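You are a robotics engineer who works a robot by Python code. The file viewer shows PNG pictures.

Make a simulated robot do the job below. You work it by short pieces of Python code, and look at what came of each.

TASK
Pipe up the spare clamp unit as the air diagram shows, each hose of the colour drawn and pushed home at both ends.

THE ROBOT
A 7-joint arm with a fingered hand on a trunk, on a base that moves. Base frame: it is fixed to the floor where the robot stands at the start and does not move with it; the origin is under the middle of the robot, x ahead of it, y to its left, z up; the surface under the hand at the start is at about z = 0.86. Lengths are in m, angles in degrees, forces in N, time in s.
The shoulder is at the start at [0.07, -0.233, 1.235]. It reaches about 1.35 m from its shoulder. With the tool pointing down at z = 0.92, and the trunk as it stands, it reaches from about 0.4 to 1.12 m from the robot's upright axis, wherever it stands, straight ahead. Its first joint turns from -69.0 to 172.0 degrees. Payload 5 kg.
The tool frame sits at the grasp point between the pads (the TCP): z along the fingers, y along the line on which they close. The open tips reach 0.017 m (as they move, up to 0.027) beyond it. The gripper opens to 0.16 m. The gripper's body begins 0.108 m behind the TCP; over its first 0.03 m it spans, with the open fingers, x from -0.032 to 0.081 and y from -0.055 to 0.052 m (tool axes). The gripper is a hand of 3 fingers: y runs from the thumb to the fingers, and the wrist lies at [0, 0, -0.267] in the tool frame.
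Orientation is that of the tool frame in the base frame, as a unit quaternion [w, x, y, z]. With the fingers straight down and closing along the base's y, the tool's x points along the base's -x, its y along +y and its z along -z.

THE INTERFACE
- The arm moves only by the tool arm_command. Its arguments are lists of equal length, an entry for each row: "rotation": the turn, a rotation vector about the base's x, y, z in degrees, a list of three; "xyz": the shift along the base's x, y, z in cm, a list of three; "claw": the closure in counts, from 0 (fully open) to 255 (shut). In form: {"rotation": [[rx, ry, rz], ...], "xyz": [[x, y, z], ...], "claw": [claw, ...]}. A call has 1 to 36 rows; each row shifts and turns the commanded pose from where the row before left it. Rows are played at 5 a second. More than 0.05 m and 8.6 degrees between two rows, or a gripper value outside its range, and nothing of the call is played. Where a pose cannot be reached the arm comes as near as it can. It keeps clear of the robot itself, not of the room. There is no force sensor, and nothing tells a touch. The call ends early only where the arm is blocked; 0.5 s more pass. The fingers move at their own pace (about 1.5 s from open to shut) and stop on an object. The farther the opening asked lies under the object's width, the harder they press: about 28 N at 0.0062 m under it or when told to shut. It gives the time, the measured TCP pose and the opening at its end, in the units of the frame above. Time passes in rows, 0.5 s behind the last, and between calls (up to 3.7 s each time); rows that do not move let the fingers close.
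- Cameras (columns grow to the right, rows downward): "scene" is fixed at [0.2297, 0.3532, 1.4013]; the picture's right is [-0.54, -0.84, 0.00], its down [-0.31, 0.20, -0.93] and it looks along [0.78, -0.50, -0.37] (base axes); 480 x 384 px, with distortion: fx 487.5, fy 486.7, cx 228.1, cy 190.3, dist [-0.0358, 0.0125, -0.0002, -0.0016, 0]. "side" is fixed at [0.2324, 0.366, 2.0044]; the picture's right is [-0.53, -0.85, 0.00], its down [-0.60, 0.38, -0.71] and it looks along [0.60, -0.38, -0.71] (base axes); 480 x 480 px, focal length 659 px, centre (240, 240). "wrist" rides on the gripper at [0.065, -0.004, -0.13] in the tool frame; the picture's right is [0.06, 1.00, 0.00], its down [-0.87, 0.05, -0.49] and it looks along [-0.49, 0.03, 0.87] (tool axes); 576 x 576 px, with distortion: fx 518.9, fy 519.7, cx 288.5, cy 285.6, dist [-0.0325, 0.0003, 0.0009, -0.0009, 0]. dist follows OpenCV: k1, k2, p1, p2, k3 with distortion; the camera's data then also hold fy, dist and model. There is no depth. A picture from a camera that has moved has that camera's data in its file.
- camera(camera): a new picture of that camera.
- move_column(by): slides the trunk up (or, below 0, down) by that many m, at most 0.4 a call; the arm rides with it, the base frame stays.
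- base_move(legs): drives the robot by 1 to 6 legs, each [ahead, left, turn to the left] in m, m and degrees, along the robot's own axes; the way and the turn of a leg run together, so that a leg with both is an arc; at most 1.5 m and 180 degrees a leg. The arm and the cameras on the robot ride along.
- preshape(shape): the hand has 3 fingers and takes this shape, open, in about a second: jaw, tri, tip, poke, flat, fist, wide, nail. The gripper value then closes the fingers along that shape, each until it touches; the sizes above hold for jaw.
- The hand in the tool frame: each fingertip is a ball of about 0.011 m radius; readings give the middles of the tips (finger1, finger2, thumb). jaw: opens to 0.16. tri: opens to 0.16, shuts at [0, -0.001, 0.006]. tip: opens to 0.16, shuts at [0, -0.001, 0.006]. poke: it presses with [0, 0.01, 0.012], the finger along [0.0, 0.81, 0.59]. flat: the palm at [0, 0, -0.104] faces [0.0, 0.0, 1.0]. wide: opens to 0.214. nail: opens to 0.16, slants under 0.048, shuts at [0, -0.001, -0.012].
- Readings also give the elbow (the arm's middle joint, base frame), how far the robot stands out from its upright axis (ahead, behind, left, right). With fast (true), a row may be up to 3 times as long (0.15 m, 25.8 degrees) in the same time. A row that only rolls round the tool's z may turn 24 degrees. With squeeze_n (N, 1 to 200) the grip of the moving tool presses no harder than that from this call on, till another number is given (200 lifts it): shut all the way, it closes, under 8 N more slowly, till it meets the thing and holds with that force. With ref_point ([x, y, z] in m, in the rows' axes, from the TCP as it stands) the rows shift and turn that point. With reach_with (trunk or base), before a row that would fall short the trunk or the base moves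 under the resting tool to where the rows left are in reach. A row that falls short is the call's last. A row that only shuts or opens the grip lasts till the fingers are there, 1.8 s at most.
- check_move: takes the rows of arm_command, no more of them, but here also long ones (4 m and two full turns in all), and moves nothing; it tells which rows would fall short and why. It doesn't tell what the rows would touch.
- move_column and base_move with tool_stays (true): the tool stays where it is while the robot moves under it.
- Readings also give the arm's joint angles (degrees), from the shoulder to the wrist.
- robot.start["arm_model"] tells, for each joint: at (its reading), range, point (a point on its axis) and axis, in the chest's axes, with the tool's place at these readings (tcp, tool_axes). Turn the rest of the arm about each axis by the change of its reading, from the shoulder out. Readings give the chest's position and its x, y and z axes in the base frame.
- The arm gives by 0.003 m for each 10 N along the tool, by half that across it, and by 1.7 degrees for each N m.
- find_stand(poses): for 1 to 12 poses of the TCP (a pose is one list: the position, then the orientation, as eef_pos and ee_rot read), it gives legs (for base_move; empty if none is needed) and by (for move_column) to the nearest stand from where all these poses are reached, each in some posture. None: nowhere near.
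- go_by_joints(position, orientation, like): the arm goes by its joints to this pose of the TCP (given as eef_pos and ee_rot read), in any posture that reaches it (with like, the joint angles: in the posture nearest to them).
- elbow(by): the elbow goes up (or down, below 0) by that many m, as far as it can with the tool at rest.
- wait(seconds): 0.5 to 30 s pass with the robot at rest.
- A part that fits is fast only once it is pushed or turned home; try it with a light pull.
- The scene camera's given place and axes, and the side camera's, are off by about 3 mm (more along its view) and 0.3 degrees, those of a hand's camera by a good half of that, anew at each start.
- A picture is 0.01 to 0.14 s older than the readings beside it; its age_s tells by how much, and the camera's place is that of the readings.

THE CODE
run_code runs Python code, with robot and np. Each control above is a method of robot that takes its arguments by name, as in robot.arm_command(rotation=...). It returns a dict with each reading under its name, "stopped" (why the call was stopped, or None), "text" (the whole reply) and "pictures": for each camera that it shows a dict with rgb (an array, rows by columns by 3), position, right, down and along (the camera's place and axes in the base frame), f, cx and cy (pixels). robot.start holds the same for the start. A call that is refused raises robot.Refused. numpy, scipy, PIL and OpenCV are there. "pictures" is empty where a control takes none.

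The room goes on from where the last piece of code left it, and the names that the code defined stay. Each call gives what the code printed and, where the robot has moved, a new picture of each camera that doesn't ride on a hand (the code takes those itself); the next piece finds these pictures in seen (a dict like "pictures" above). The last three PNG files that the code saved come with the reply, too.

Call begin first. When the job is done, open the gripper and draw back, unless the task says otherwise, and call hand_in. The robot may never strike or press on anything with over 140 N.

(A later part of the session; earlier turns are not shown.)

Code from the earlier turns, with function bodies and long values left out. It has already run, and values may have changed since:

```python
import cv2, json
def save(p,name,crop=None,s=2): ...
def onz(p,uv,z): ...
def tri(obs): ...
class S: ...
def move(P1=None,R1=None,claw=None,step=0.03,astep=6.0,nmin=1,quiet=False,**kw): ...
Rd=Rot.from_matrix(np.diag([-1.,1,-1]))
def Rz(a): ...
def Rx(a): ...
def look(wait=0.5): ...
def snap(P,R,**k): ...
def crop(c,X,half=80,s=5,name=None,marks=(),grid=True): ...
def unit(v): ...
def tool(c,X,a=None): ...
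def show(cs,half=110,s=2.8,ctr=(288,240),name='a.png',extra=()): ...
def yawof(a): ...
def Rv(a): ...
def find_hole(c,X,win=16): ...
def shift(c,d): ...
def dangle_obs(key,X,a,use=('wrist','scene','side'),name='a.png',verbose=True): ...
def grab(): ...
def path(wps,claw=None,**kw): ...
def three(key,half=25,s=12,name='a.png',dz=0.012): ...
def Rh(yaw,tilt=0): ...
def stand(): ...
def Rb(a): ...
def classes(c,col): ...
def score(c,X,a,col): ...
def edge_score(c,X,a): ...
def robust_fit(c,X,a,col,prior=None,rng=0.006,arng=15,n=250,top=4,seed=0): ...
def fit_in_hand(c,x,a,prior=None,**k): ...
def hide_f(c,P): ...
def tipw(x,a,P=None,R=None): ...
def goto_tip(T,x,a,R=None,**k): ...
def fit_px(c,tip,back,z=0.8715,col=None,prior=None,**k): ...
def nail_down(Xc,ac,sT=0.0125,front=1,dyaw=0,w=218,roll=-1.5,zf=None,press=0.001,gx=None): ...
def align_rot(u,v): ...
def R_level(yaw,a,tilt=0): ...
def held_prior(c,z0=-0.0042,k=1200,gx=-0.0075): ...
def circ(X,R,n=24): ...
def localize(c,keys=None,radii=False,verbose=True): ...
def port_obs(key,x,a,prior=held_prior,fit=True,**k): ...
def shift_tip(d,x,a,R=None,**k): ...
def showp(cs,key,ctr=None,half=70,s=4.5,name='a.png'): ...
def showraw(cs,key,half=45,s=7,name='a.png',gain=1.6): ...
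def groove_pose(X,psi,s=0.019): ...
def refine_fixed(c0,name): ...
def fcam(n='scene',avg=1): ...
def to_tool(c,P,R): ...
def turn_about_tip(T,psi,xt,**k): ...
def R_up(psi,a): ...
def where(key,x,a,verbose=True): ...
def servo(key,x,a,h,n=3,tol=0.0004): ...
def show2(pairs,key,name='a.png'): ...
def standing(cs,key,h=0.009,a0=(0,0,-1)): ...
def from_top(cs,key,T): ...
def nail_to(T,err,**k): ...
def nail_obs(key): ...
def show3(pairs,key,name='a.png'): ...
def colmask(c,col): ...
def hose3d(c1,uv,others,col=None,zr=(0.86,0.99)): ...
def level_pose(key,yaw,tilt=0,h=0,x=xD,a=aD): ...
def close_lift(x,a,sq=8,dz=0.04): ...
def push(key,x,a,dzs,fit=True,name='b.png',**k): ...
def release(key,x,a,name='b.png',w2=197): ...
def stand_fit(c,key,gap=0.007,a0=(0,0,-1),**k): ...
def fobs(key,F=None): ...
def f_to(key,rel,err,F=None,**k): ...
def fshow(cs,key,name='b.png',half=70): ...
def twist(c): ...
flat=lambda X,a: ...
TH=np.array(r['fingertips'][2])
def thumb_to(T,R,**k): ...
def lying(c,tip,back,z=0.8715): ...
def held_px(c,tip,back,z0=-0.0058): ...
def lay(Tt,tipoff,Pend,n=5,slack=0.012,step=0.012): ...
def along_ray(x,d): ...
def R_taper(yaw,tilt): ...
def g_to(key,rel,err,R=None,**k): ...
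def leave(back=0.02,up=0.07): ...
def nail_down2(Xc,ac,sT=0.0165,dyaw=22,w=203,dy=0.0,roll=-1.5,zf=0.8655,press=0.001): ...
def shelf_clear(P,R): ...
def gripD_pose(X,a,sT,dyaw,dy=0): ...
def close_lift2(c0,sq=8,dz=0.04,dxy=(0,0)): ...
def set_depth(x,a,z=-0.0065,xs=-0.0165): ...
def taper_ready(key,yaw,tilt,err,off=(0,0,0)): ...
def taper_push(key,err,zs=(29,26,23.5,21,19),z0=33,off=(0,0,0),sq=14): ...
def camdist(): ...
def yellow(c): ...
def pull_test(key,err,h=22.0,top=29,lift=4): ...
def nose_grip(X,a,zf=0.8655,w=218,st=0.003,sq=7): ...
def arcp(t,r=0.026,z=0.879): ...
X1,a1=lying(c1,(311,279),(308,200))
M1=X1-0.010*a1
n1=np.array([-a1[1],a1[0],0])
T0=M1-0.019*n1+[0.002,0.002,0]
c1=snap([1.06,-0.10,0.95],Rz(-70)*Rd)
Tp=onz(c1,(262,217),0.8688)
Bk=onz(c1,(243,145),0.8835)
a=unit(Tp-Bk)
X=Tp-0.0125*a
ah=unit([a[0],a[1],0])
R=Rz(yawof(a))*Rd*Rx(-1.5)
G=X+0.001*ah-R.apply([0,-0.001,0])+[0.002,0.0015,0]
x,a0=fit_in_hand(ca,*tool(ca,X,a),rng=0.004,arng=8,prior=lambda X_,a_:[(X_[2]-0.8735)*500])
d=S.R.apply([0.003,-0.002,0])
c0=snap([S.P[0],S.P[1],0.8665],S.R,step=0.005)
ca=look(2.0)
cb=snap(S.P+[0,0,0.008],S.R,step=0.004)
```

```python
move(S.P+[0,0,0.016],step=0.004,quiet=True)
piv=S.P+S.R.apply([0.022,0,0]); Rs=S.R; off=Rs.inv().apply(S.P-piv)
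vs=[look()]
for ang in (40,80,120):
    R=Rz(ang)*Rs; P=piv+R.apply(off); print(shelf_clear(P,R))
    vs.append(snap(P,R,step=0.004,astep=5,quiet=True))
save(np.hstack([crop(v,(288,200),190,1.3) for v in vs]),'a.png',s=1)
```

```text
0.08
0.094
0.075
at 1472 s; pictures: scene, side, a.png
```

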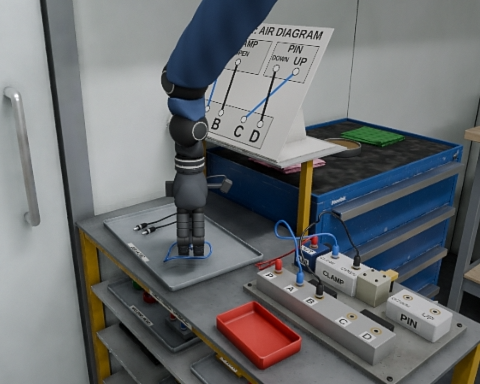

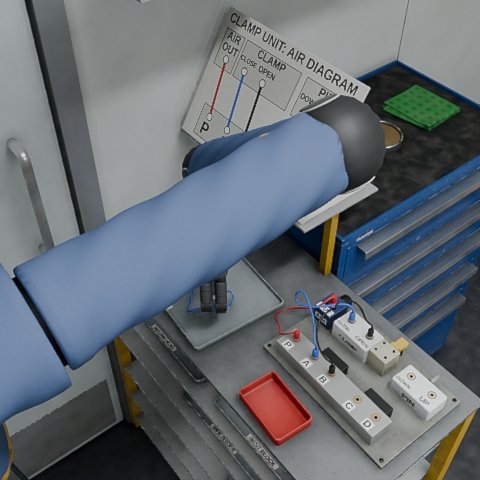

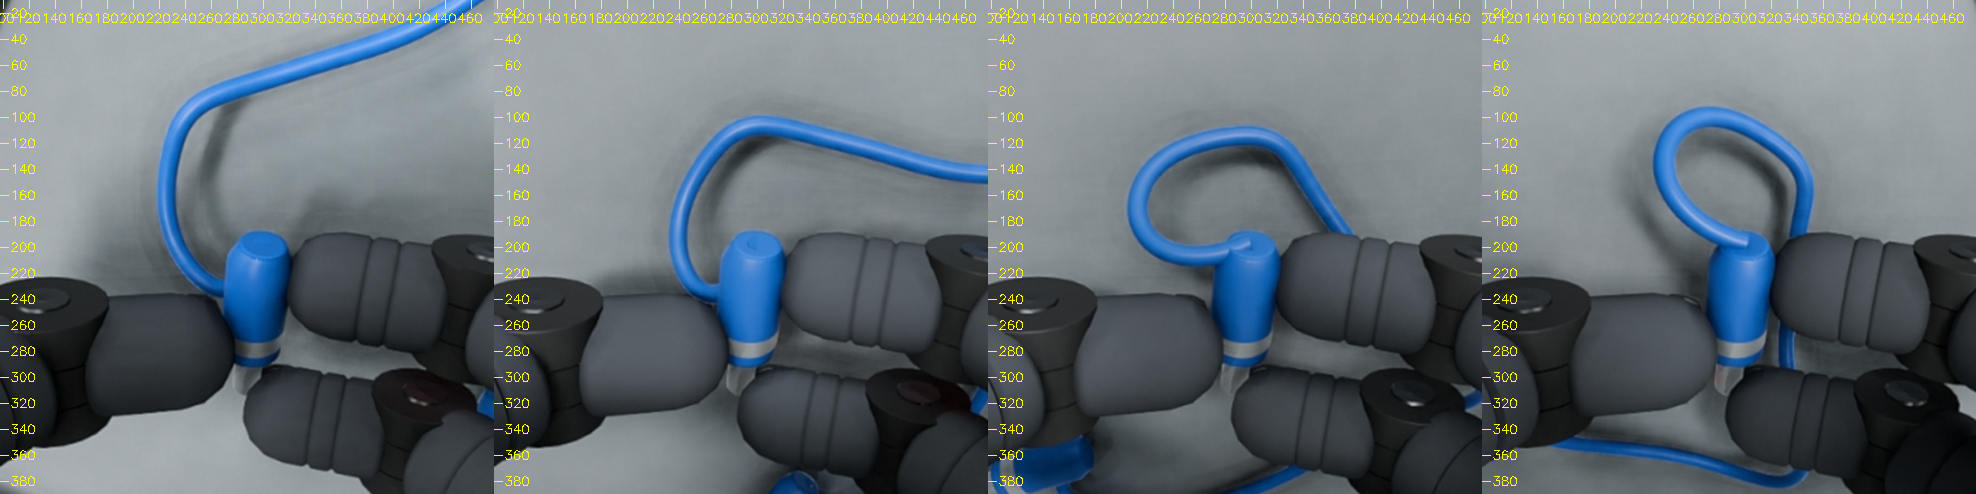

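```python
path([(S.P+[0,0.01,0.05],Rz(30)*Rd,0.01,5),([1.06,-0.07,1.05],Rz(-20)*Rd,0.02,6),([1.06,-0.07,1.21],Rz(-40)*Rd,0.02,6)])
ca=look(2.0); sc=fcam('scene'); sd=fcam('side')
save(np.hstack([crop(ca,(288,288),288,1.4)[:800,:800],crop(sc,S.P+[0,0,-0.15],100,4)]),'a.png',s=1)
```

```text
t 1477.7 P [ 1.0588 -0.0715  1.2072] err mm [-1.2 -1.5 -2.8] rot err [ 0.4 -0.  -1.1] w 0.0061 stop None q [114.1, 9.5, -108.4, 105.4, -69.9, 19.3, 51.8]
at 1480 s; pictures: scene, side, a.png
```

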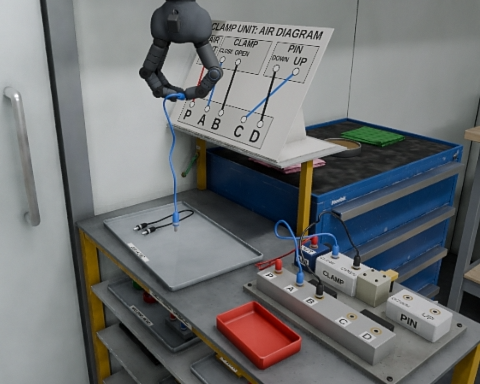

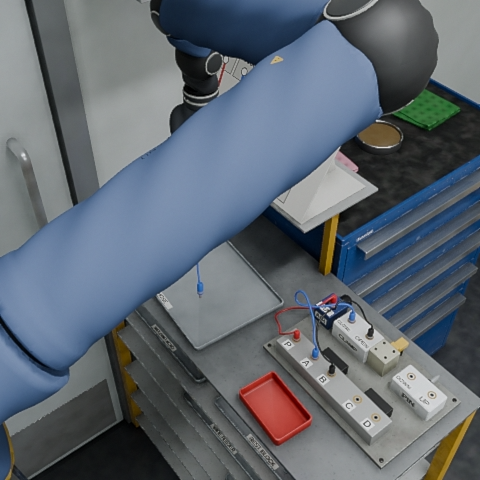

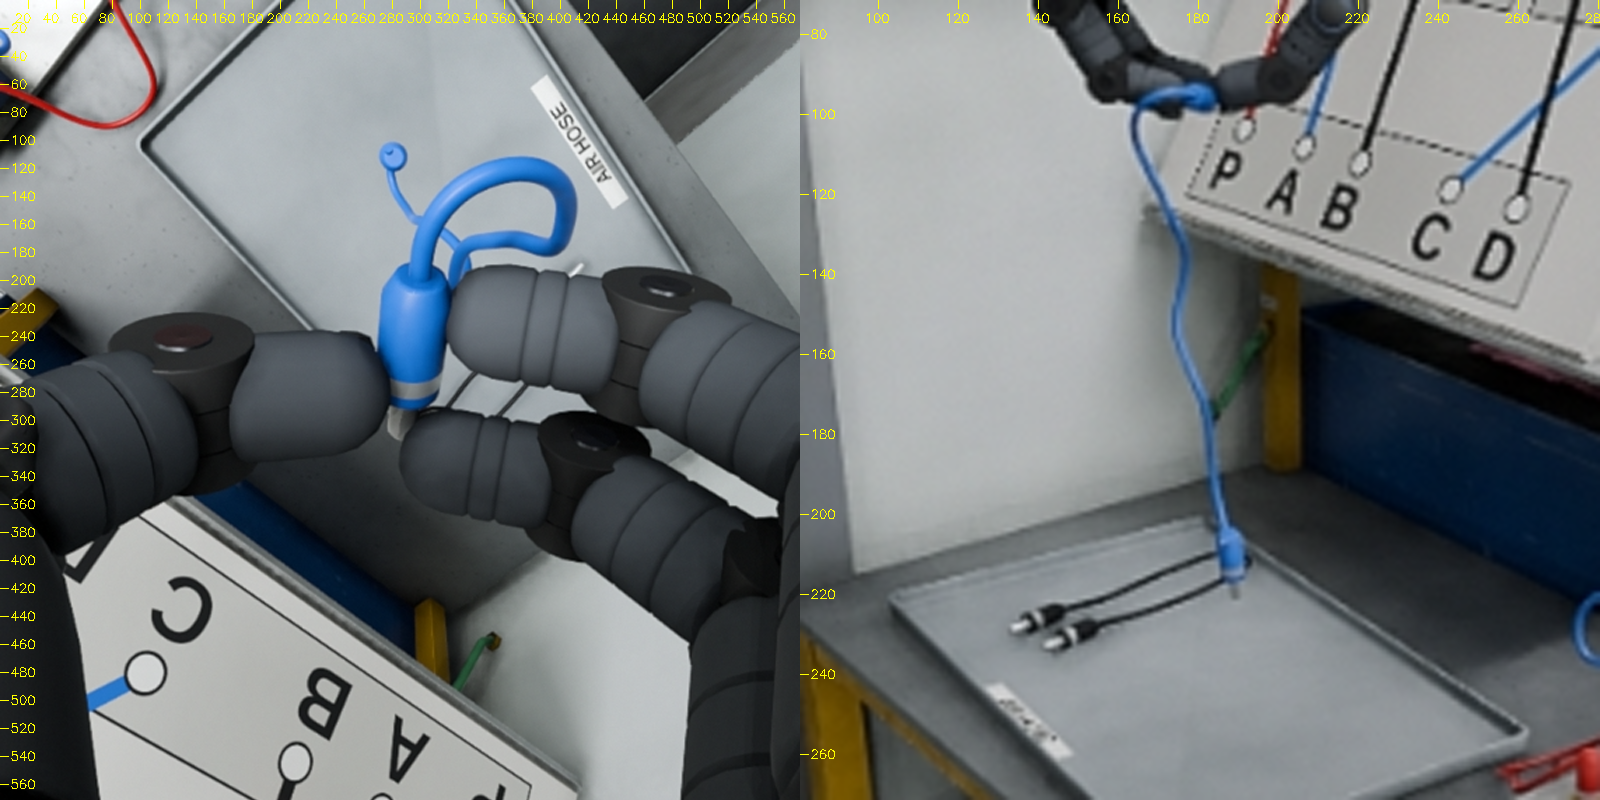

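```python
save(np.hstack([crop(ca,(283,120),35,9),crop(sc,(188,208),21,15),crop(sd,(200,283),21,15)]),'a.png',s=1)
print(tri([(ca,(281,111)),(sc,(188,204)),(sd,(200,283))]))
```

```text
(array([ 1.0496, -0.0664,  0.9803]), [[4.2, -20.3], [-4.2, 6.8], [6.1, -11.4]])
at 1480 s; pictures: a.png
```

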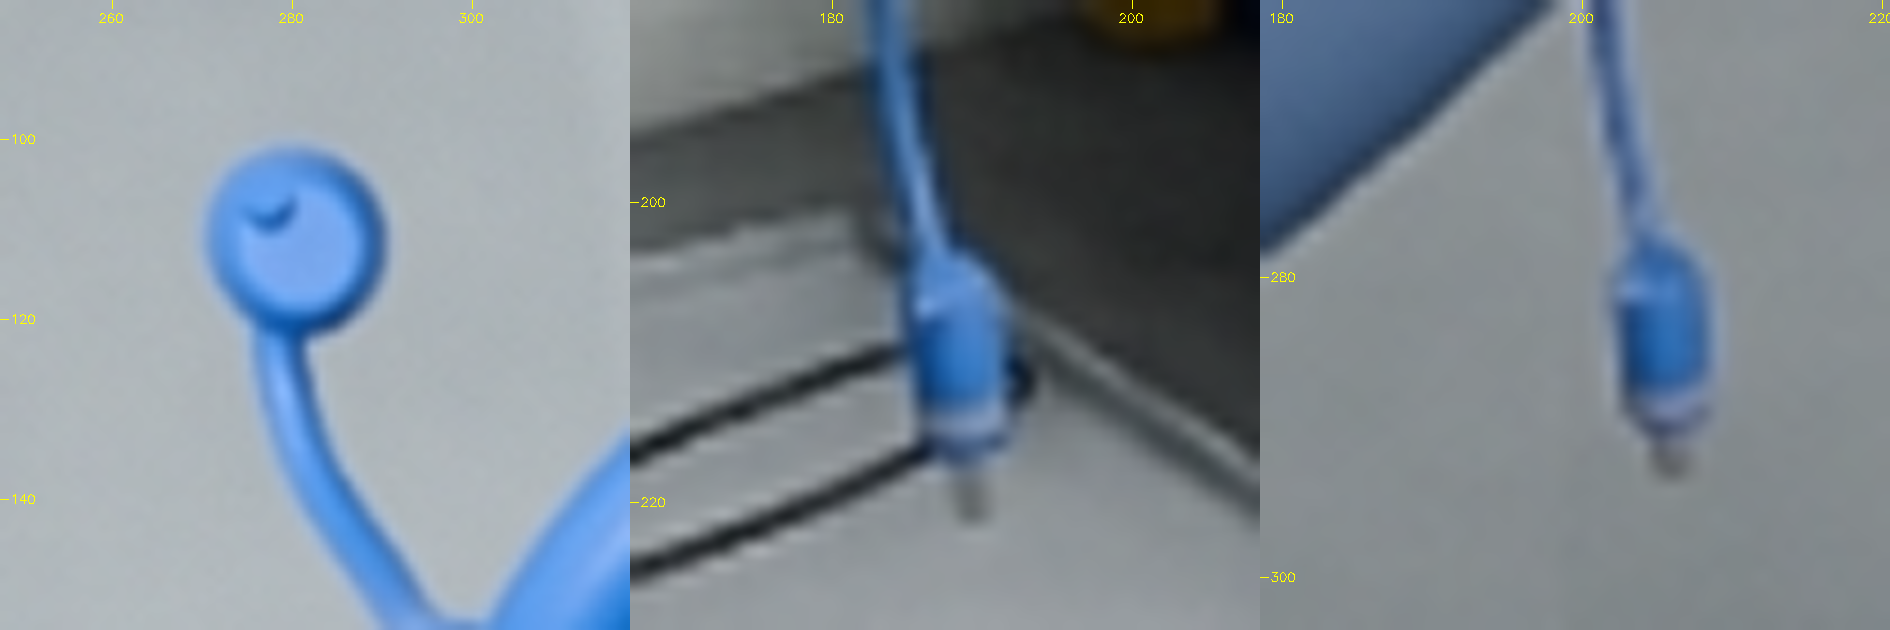

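```python
ca=look(6.0); sc=fcam('scene'); sd=fcam('side')
Xg=np.array([1.05,-0.06,0.96])
save(np.hstack([crop(ca,(300,180),120,2.6),crop(sc,Xg,39,8),crop(sd,Xg,39,8)]),'a.png',s=1)
```

```text
at 1489 s; pictures: scene, side, a.png
```

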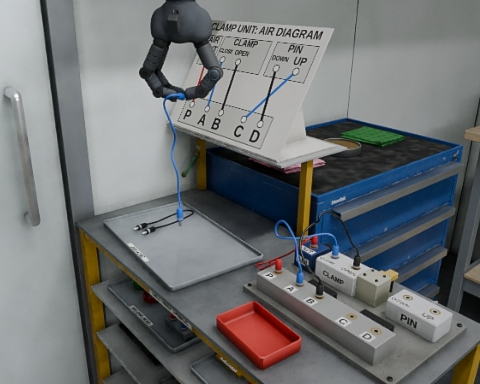

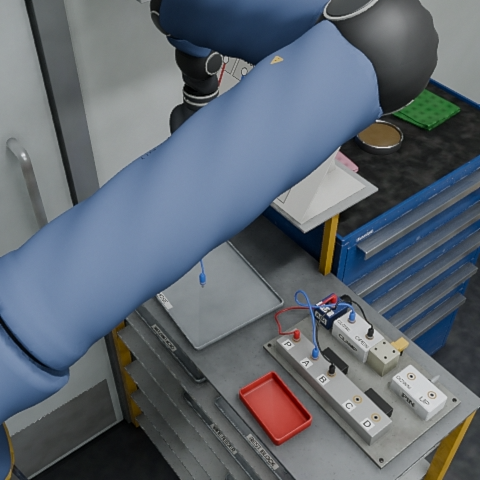

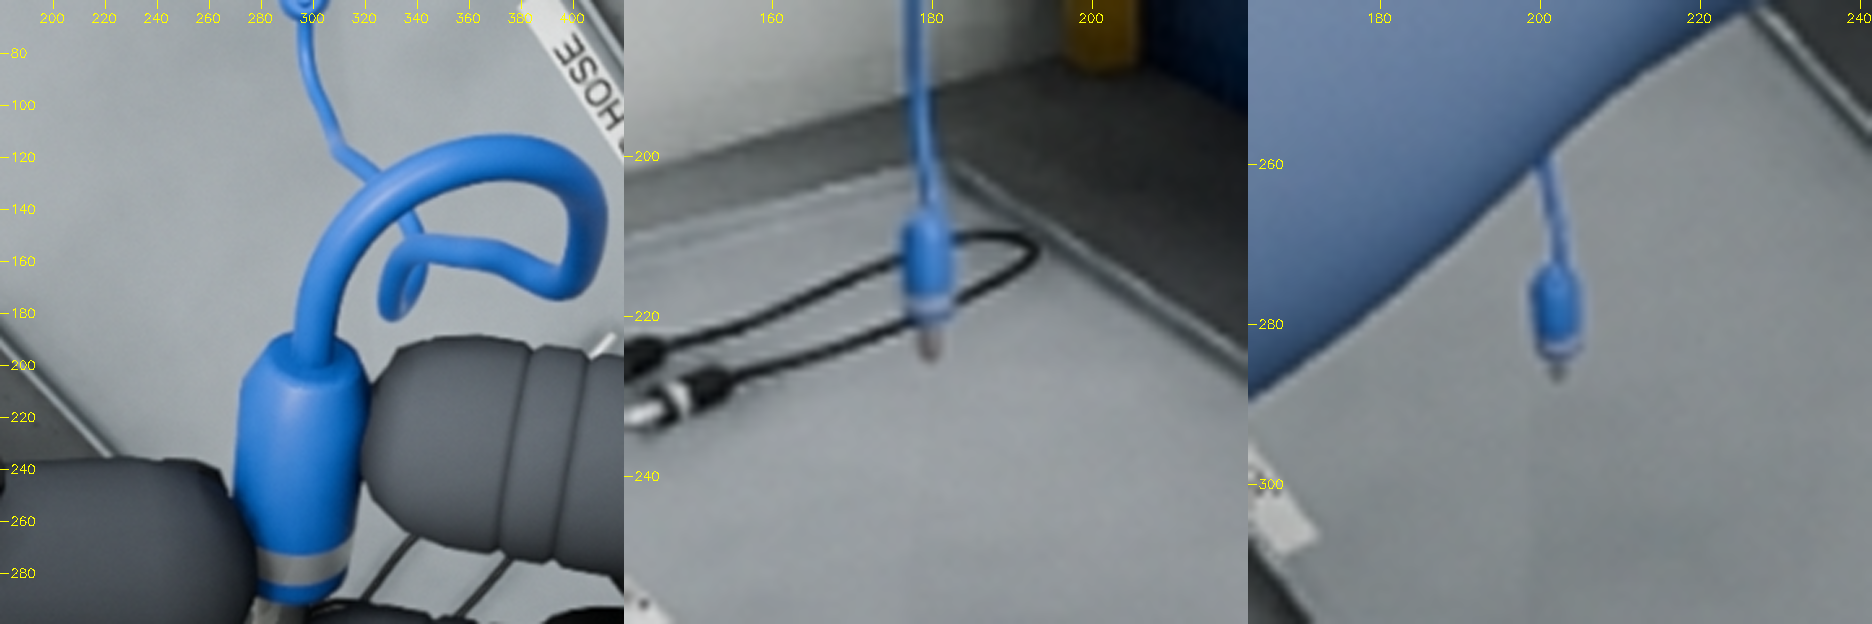

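```python
print(tri([(sc,(179.7,225.5)),(sd,(202.3,287))]), S.P)
pts=[]
for i in range(8):
    s=fcam('scene'); M=colmask(s,'blue')[190:235,150:205]; 
    M=cv2.GaussianBlur(M.astype(np.float32),(0,0),2.5); j=np.unravel_index(np.argmax(M),M.shape); pts.append((j[1]+150,j[0]+190))
    robot.wait(seconds=0.6)
print(pts)
```

```text
(array([ 1.034 , -0.0478,  0.9581]), [[-0.1, 0.0], [0.1, -0.0]]) [ 1.06 -0.07  1.21]
[(np.int64(179), np.int64(213)), (np.int64(179), np.int64(213)), (np.int64(179), np.int64(213)), (np.int64(179), np.int64(213)), (np.int64(179), np.int64(213)), (np.int64(179), np.int64(213)), (np.int64(179), np.int64(213)), (np.int64(179), np.int64(213))]
at 1494 s; pictures: scene, side
```

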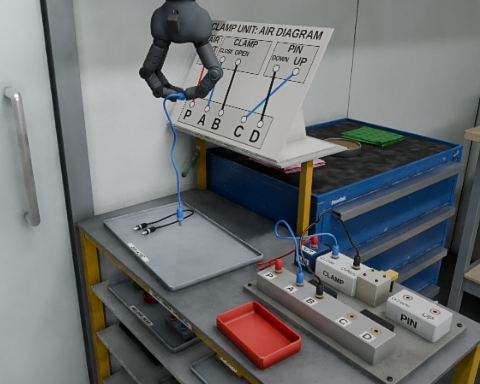

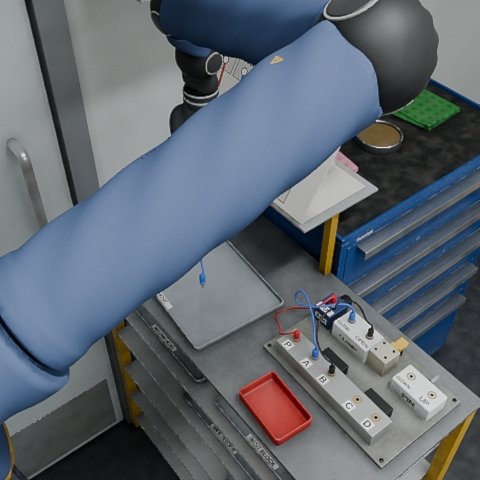

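```python
tipoff=Rz(70).apply(np.array([1.034,-0.0478,0.9581])-S.P); R=Rz(30)*Rd
Tt=np.array([1.012,-0.158,0.8655]); P0=Tt-tipoff; print(P0,shelf_clear(P0,R))
move(P0+[0,0,0.04],R,step=0.008,astep=4); robot.wait(seconds=6)
sc=fcam('scene')
lay(Tt,tipoff,[1.165,-0.045,0.90],slack=0.02,step=0.01)
ca=look(1.0); s2=fcam('scene')
save(np.hstack([crop(sc,[1.05,-0.12,0.93],78,4,marks=[Tt,Tt+[0,0,0.04]]),crop(s2,[1.08,-0.1,0.88],52,6),crop(ca,(288,288),288,1.1)[:624,:624]]),'a.png',s=1)
```

```text
[ 1.0418 -0.1412  1.1174] 0.042
 t 1498.0 P [ 1.0401 -0.1442  1.1561] err mm [-1.7 -3.  -1.3] rot err [ 0.6  0.  -0.9] w 0.0061 stop None q [116.4, 7.3, -120.6, 98.4, -59.8, 22.4, -23.8]
arc 0.2542094608782292 0.19330869095827016
 t 1512.2 P [ 1.1647 -0.0493  0.899 ] err mm [-0.3 -4.3 -1. ] rot err [ 0.4  0.1 -1. ] w 0.0062 stop None q [97.9, -7.9, -125.2, 90.8, -53.7, 7.6, -15.0]
at 1513 s; pictures: scene, side, a.png
```

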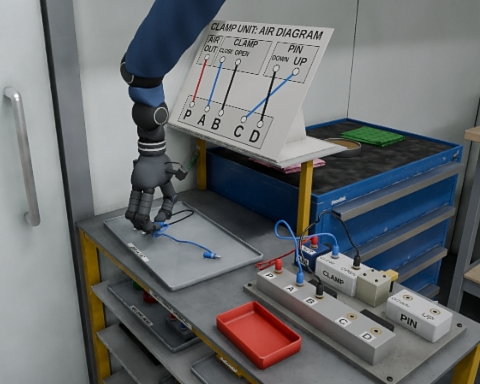

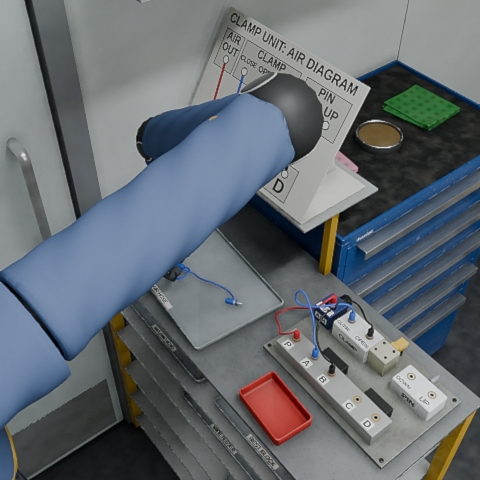

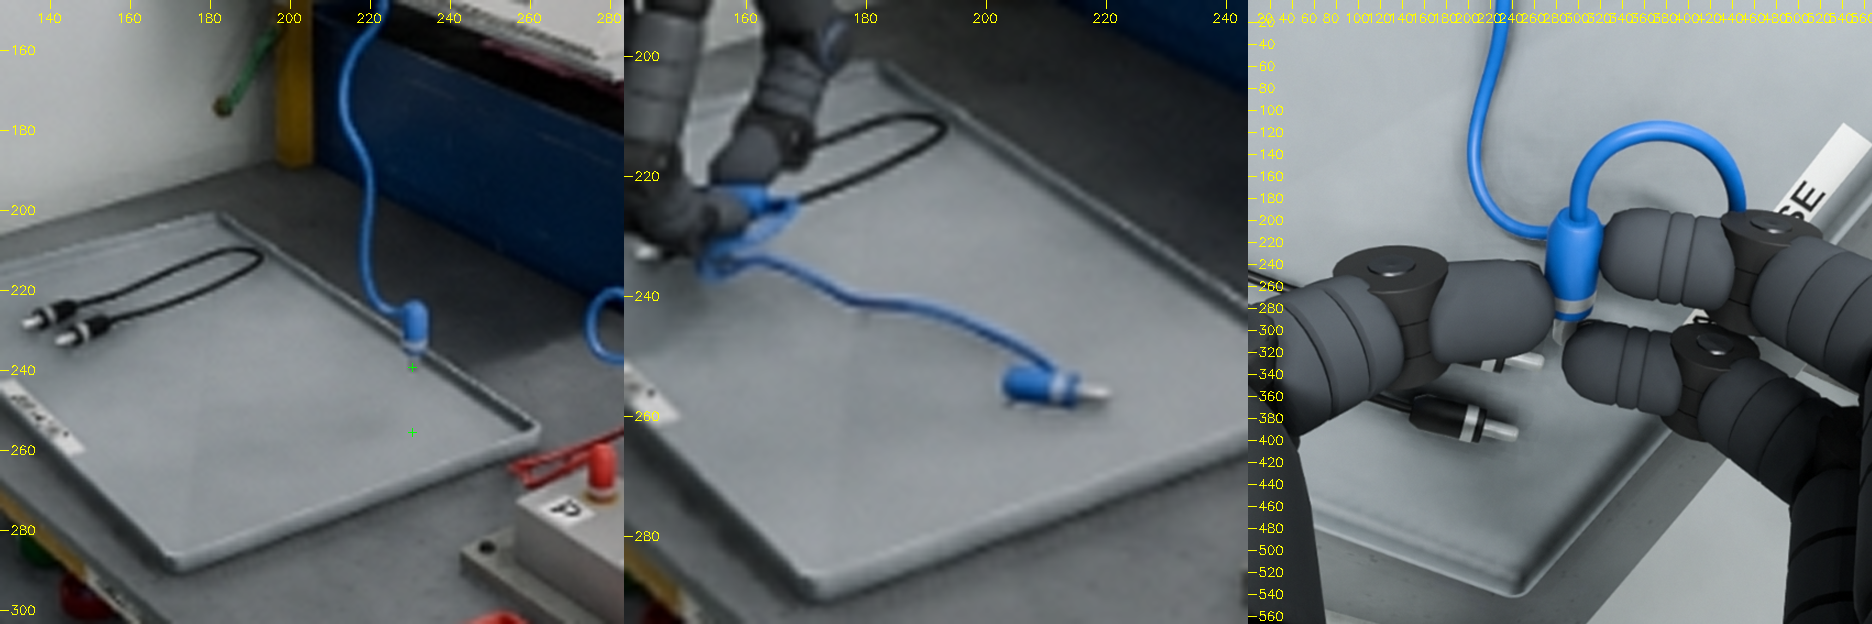

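```python
move([1.155,-0.055,0.935],step=0.008,quiet=True)
vs=[]
for psi,P in [(-15,[1.165,-0.07,0.935]),(-60,[1.165,-0.085,0.935]),(-105,[1.155,-0.085,0.935]),(-150,[1.145,-0.065,0.935])]:
    vs.append(snap(P,Rz(psi)*Rd,step=0.006,astep=6,quiet=True))
print(S.last['arm_joints'] if 'arm_joints' in S.last else [k for k in S.last])
save(np.hstack([crop(v,(288,240),240,1.03) for v in vs]),'a.png',s=1)
```

```text
['stopped', 'text', 'time', 'eef_pos', 'ee_rot', 'gripper_width', 'shape', 'fingertips', 'joint angles', 'elbow', 'trunk travel left (down, up)', 'robot x, y, heading', 'stands out', 'chest position', 'chest axes', 'pictures']
at 1525 s; pictures: scene, side, a.png
```

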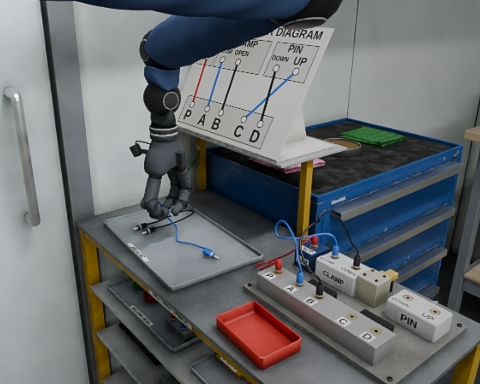

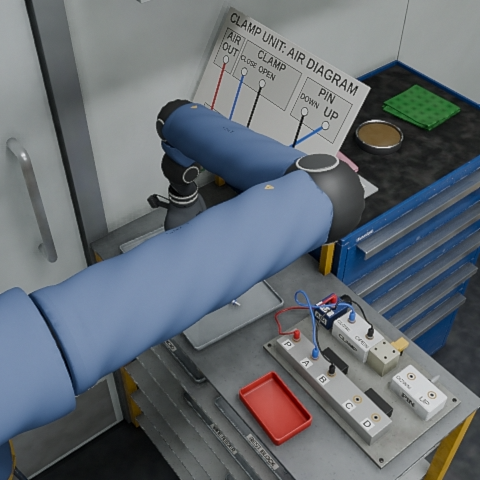

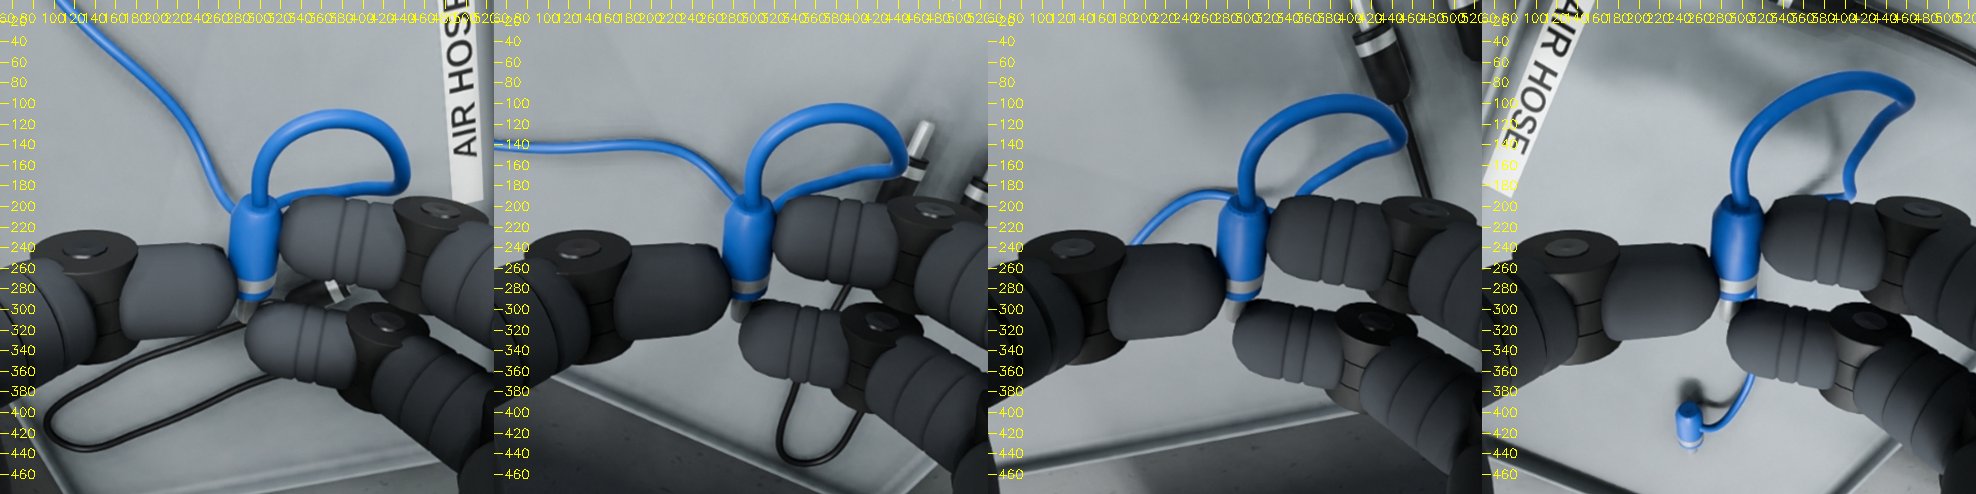

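```python
path([([1.08,-0.09,1.06],None,0.015),([1.05,-0.08,1.19],None,0.012)])
move([1.04,-0.07,1.19],Rz(-30)*Rd,astep=5,quiet=True); move([1.03,-0.07,1.19],Rz(90)*Rd,astep=5)
ca=look(8.0); sc=fcam('scene'); sd=fcam('side')
Xg=np.array([1.02,-0.09,0.95])
save(np.hstack([crop(ca,(288,200),190,1.64)[:620],crop(sc,Xg+[0,0,0.12],100,3.1)[:620],crop(sd,Xg,39,8)[:620]]),'a.png',s=1)
```

```text
t 1529.7 P [ 1.0478 -0.0854  1.1899] err mm [-2.2 -5.4 -0.1] rot err [-0.2 -0.3 -1. ] w 0.0058 stop None q [113.7, 10.5, -108.8, 105.1, -70.2, 18.4, 160.2]
 t 1540.1 P [ 1.0282 -0.0755  1.1882] err mm [-1.8 -5.5 -1.8] rot err [ 0.2  0.3 -1. ] w 0.0054 stop None q [129.6, 4.1, -129.5, 109.7, -44.5, 26.5, -71.5]
at 1548 s; pictures: scene, side, a.png
```

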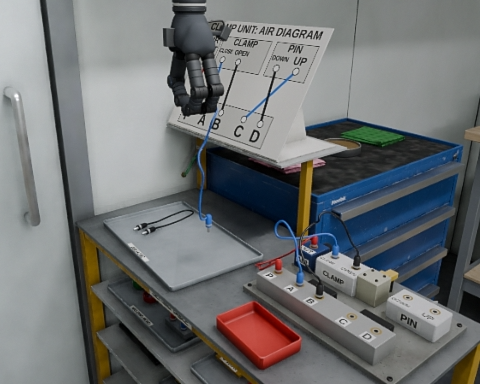

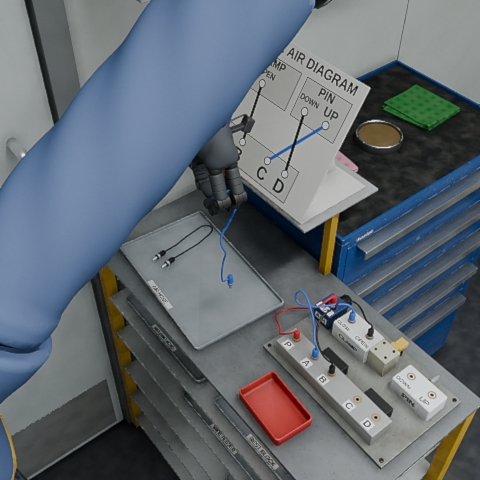

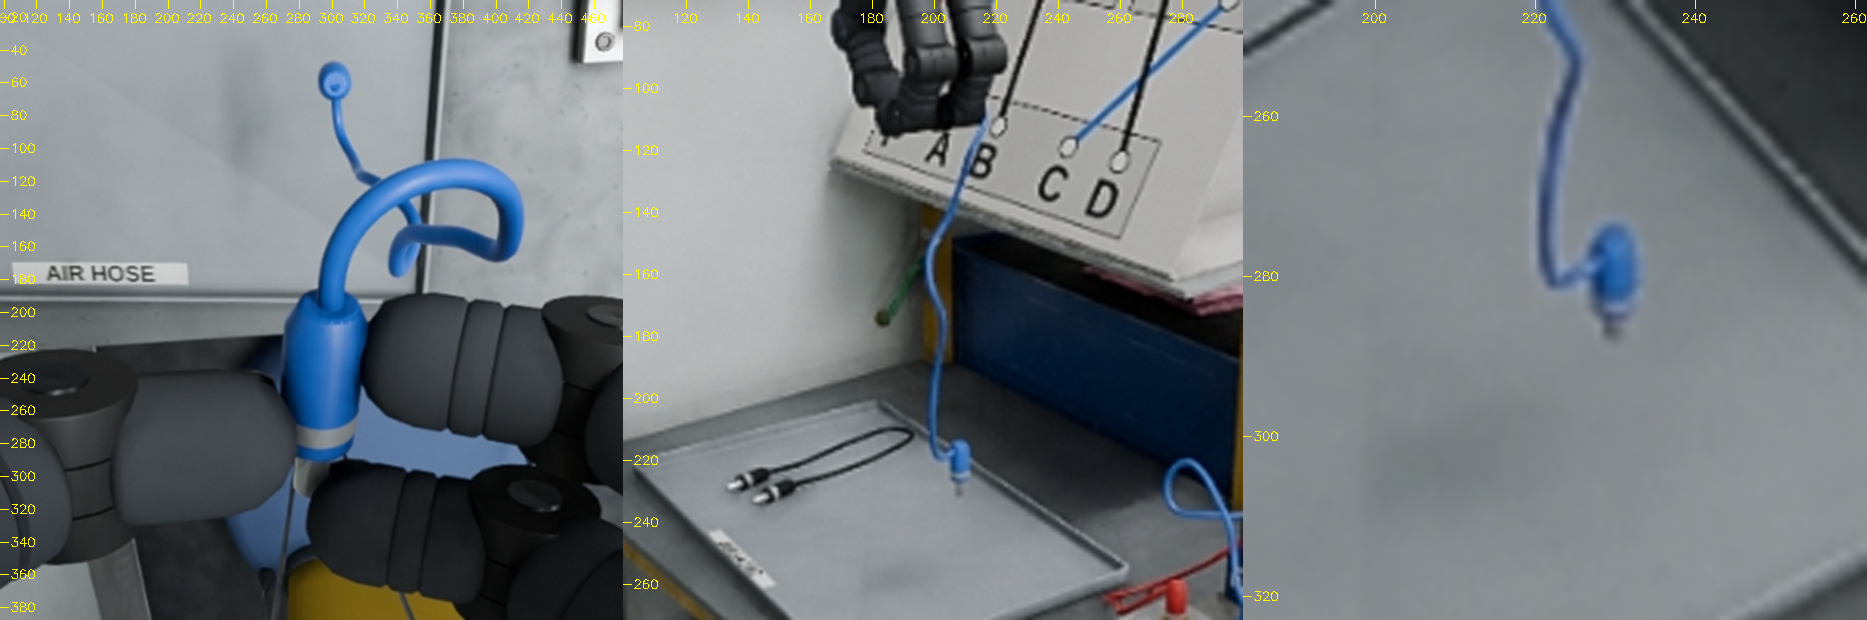

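```python
Xt,e=tri([(sc,(208,231.5)),(sd,(229.5,287.5))]); print(Xt,e); tipoff=Xt-S.P
Tt=np.array([0.985,-0.06,0.8655]); print(Tt-tipoff)
move(Tt-tipoff+[0,0,0.03],step=0.006,quiet=True); robot.wait(seconds=3)
lay(Tt,tipoff,[1.15,-0.085,0.91],slack=0.015,step=0.01)
ca=look(0.5)
cb=snap([1.15,-0.085,0.895],Rz(60)*Rd,step=0.005)
save(np.hstack([crop(v,(288,288),288,1.1)[:624,:624] for v in (ca,cb)]+[crop(fcam('scene'),[1.08,-0.08,0.88],52,6)]),'a.png',s=1)
```

```text
[ 1.0196 -0.1055  0.9351] [[-0.3, 0.0], [0.3, -0.0]]
[ 0.9954 -0.0245  1.1204]
arc 0.257521735421729 0.17271435956515016
 t 1561.7 P [ 1.1482 -0.09    0.908 ] err mm [-1.8 -5.  -2. ] rot err [ 0.2  0.3 -1.1] w 0.0055 stop None q [100.5, -6.8, -127.0, 89.0, -52.3, 11.0, -77.5]
 t 1563.6 P [ 1.1479 -0.0913  0.8931] err mm [-2.1 -6.3 -1.9] rot err [ 0.1  0.3 -0.8] w 0.0055 stop None q [95.9, -4.9, -122.4, 87.4, -57.8, 7.2, -51.2]
at 1565 s; pictures: scene, side, a.png
```

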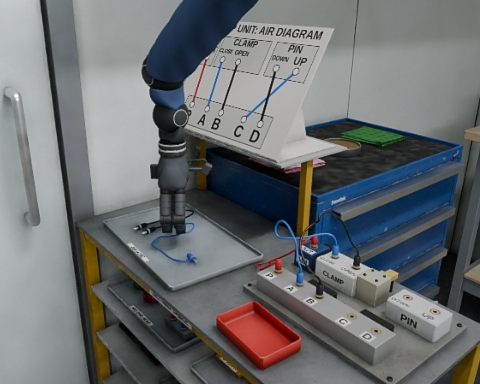

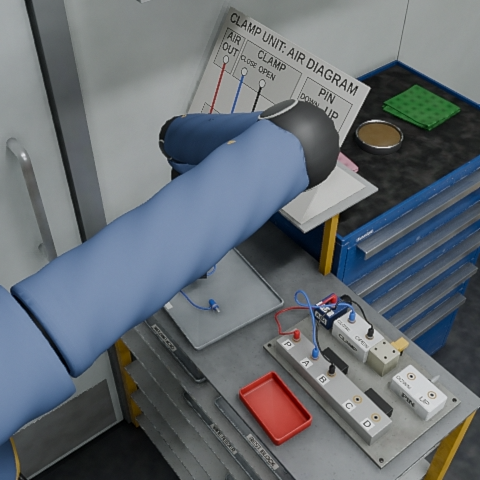

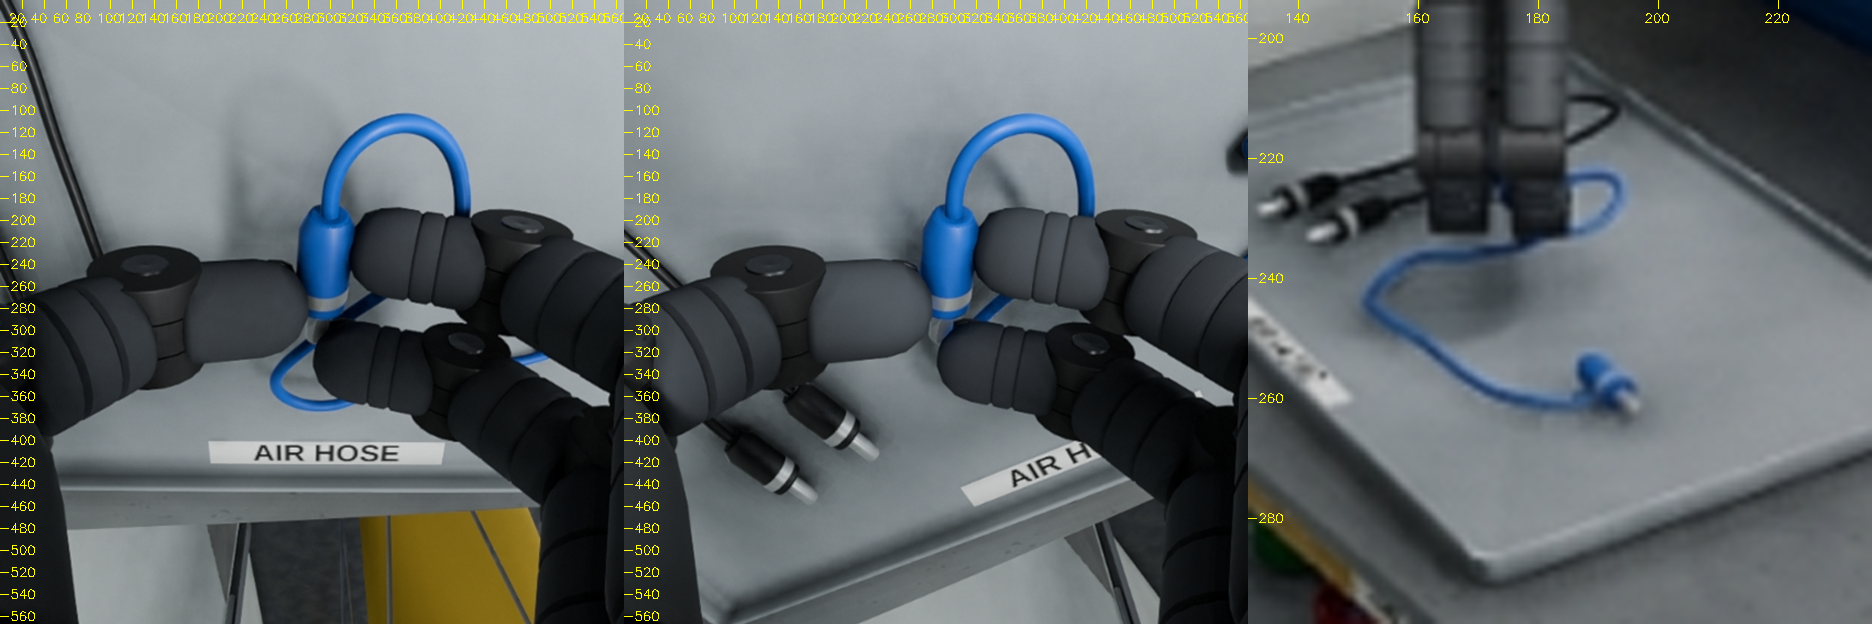

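```python
vs=[]
for psi,P in [(20,[1.155,-0.10,0.888]),(-20,[1.16,-0.115,0.885]),(-55,[1.155,-0.125,0.882])]:
    vs.append(snap(P,Rz(psi)*Rd*Rx(-1.5),step=0.005,astep=5,quiet=True)); vs[-1]['sc']=fcam('scene')
save(np.vstack([np.hstack([crop(v,(288,288),288,1.1)[:624,:624] for v in vs]),np.hstack([crop(v['sc'],[1.1,-0.08,0.88],52,6) for v in vs])]),'a.png',s=1)
```

```text
at 1576 s; pictures: scene, side, a.png
```

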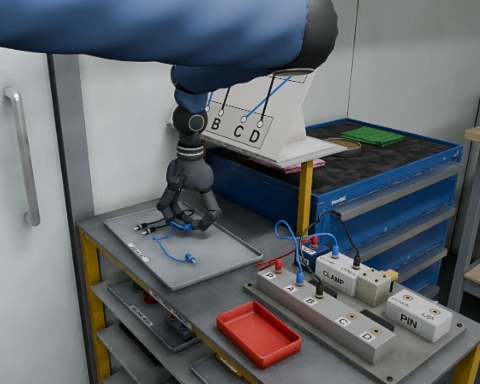

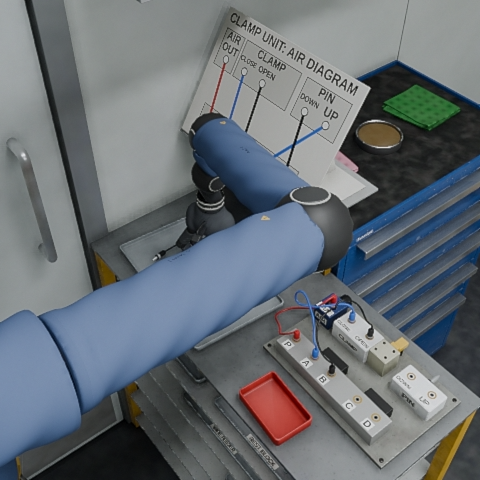

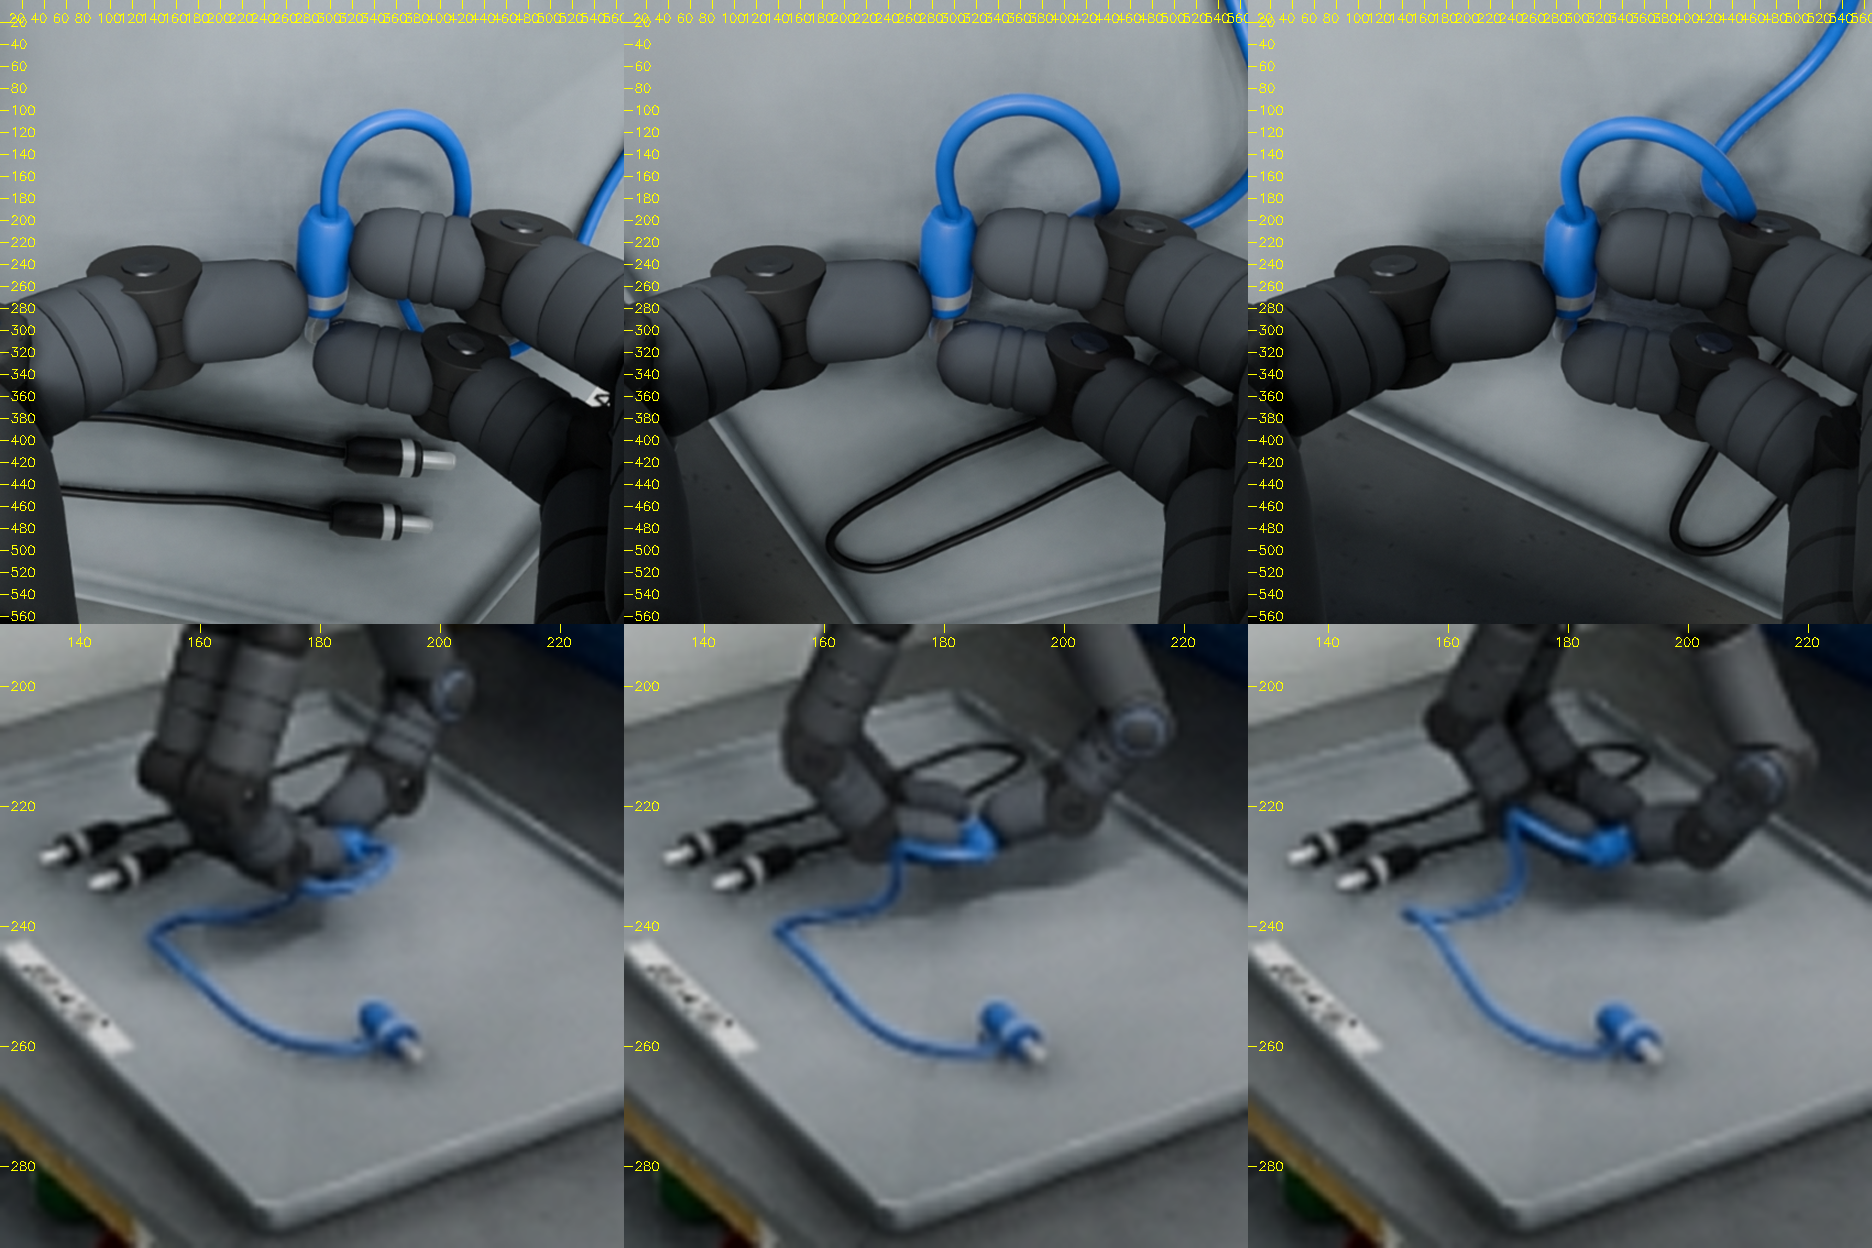

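```python
c0=snap([S.P[0],S.P[1],0.8675],S.R,step=0.004)
move(claw=232,quiet=True); ca=look(1.2); print(ca['tips'].ravel())
move(claw=220,quiet=True); cb=look(1.2); print(cb['tips'].ravel())
vs=[c0,ca,cb]
save(np.vstack([np.hstack([crop(v,(310,220),190,1.64)[:623,:623] for v in vs])]),'a.png',s=1)
crop(fcam('scene'),[1.12,-0.1,0.88],52,8,name='b.png');
```

```text
t 1576.9 P [ 1.1555 -0.1289  0.8682] err mm [ 0.5 -3.9  0.7] rot err [-0.  -0.1 -0.8] w 0.0055 stop None q [83.3, -0.2, -106.0, 78.1, -71.8, -2.5, 49.8]
[ 0.0153  0.018  -0.0113 -0.0151  0.0183 -0.0121 -0.0002 -0.0181 -0.0141]
[ 0.0152  0.0208 -0.0122 -0.0151  0.0204 -0.0117  0.0003 -0.0226 -0.0138]
at 1582 s; pictures: scene, side, a.png, b.png
```

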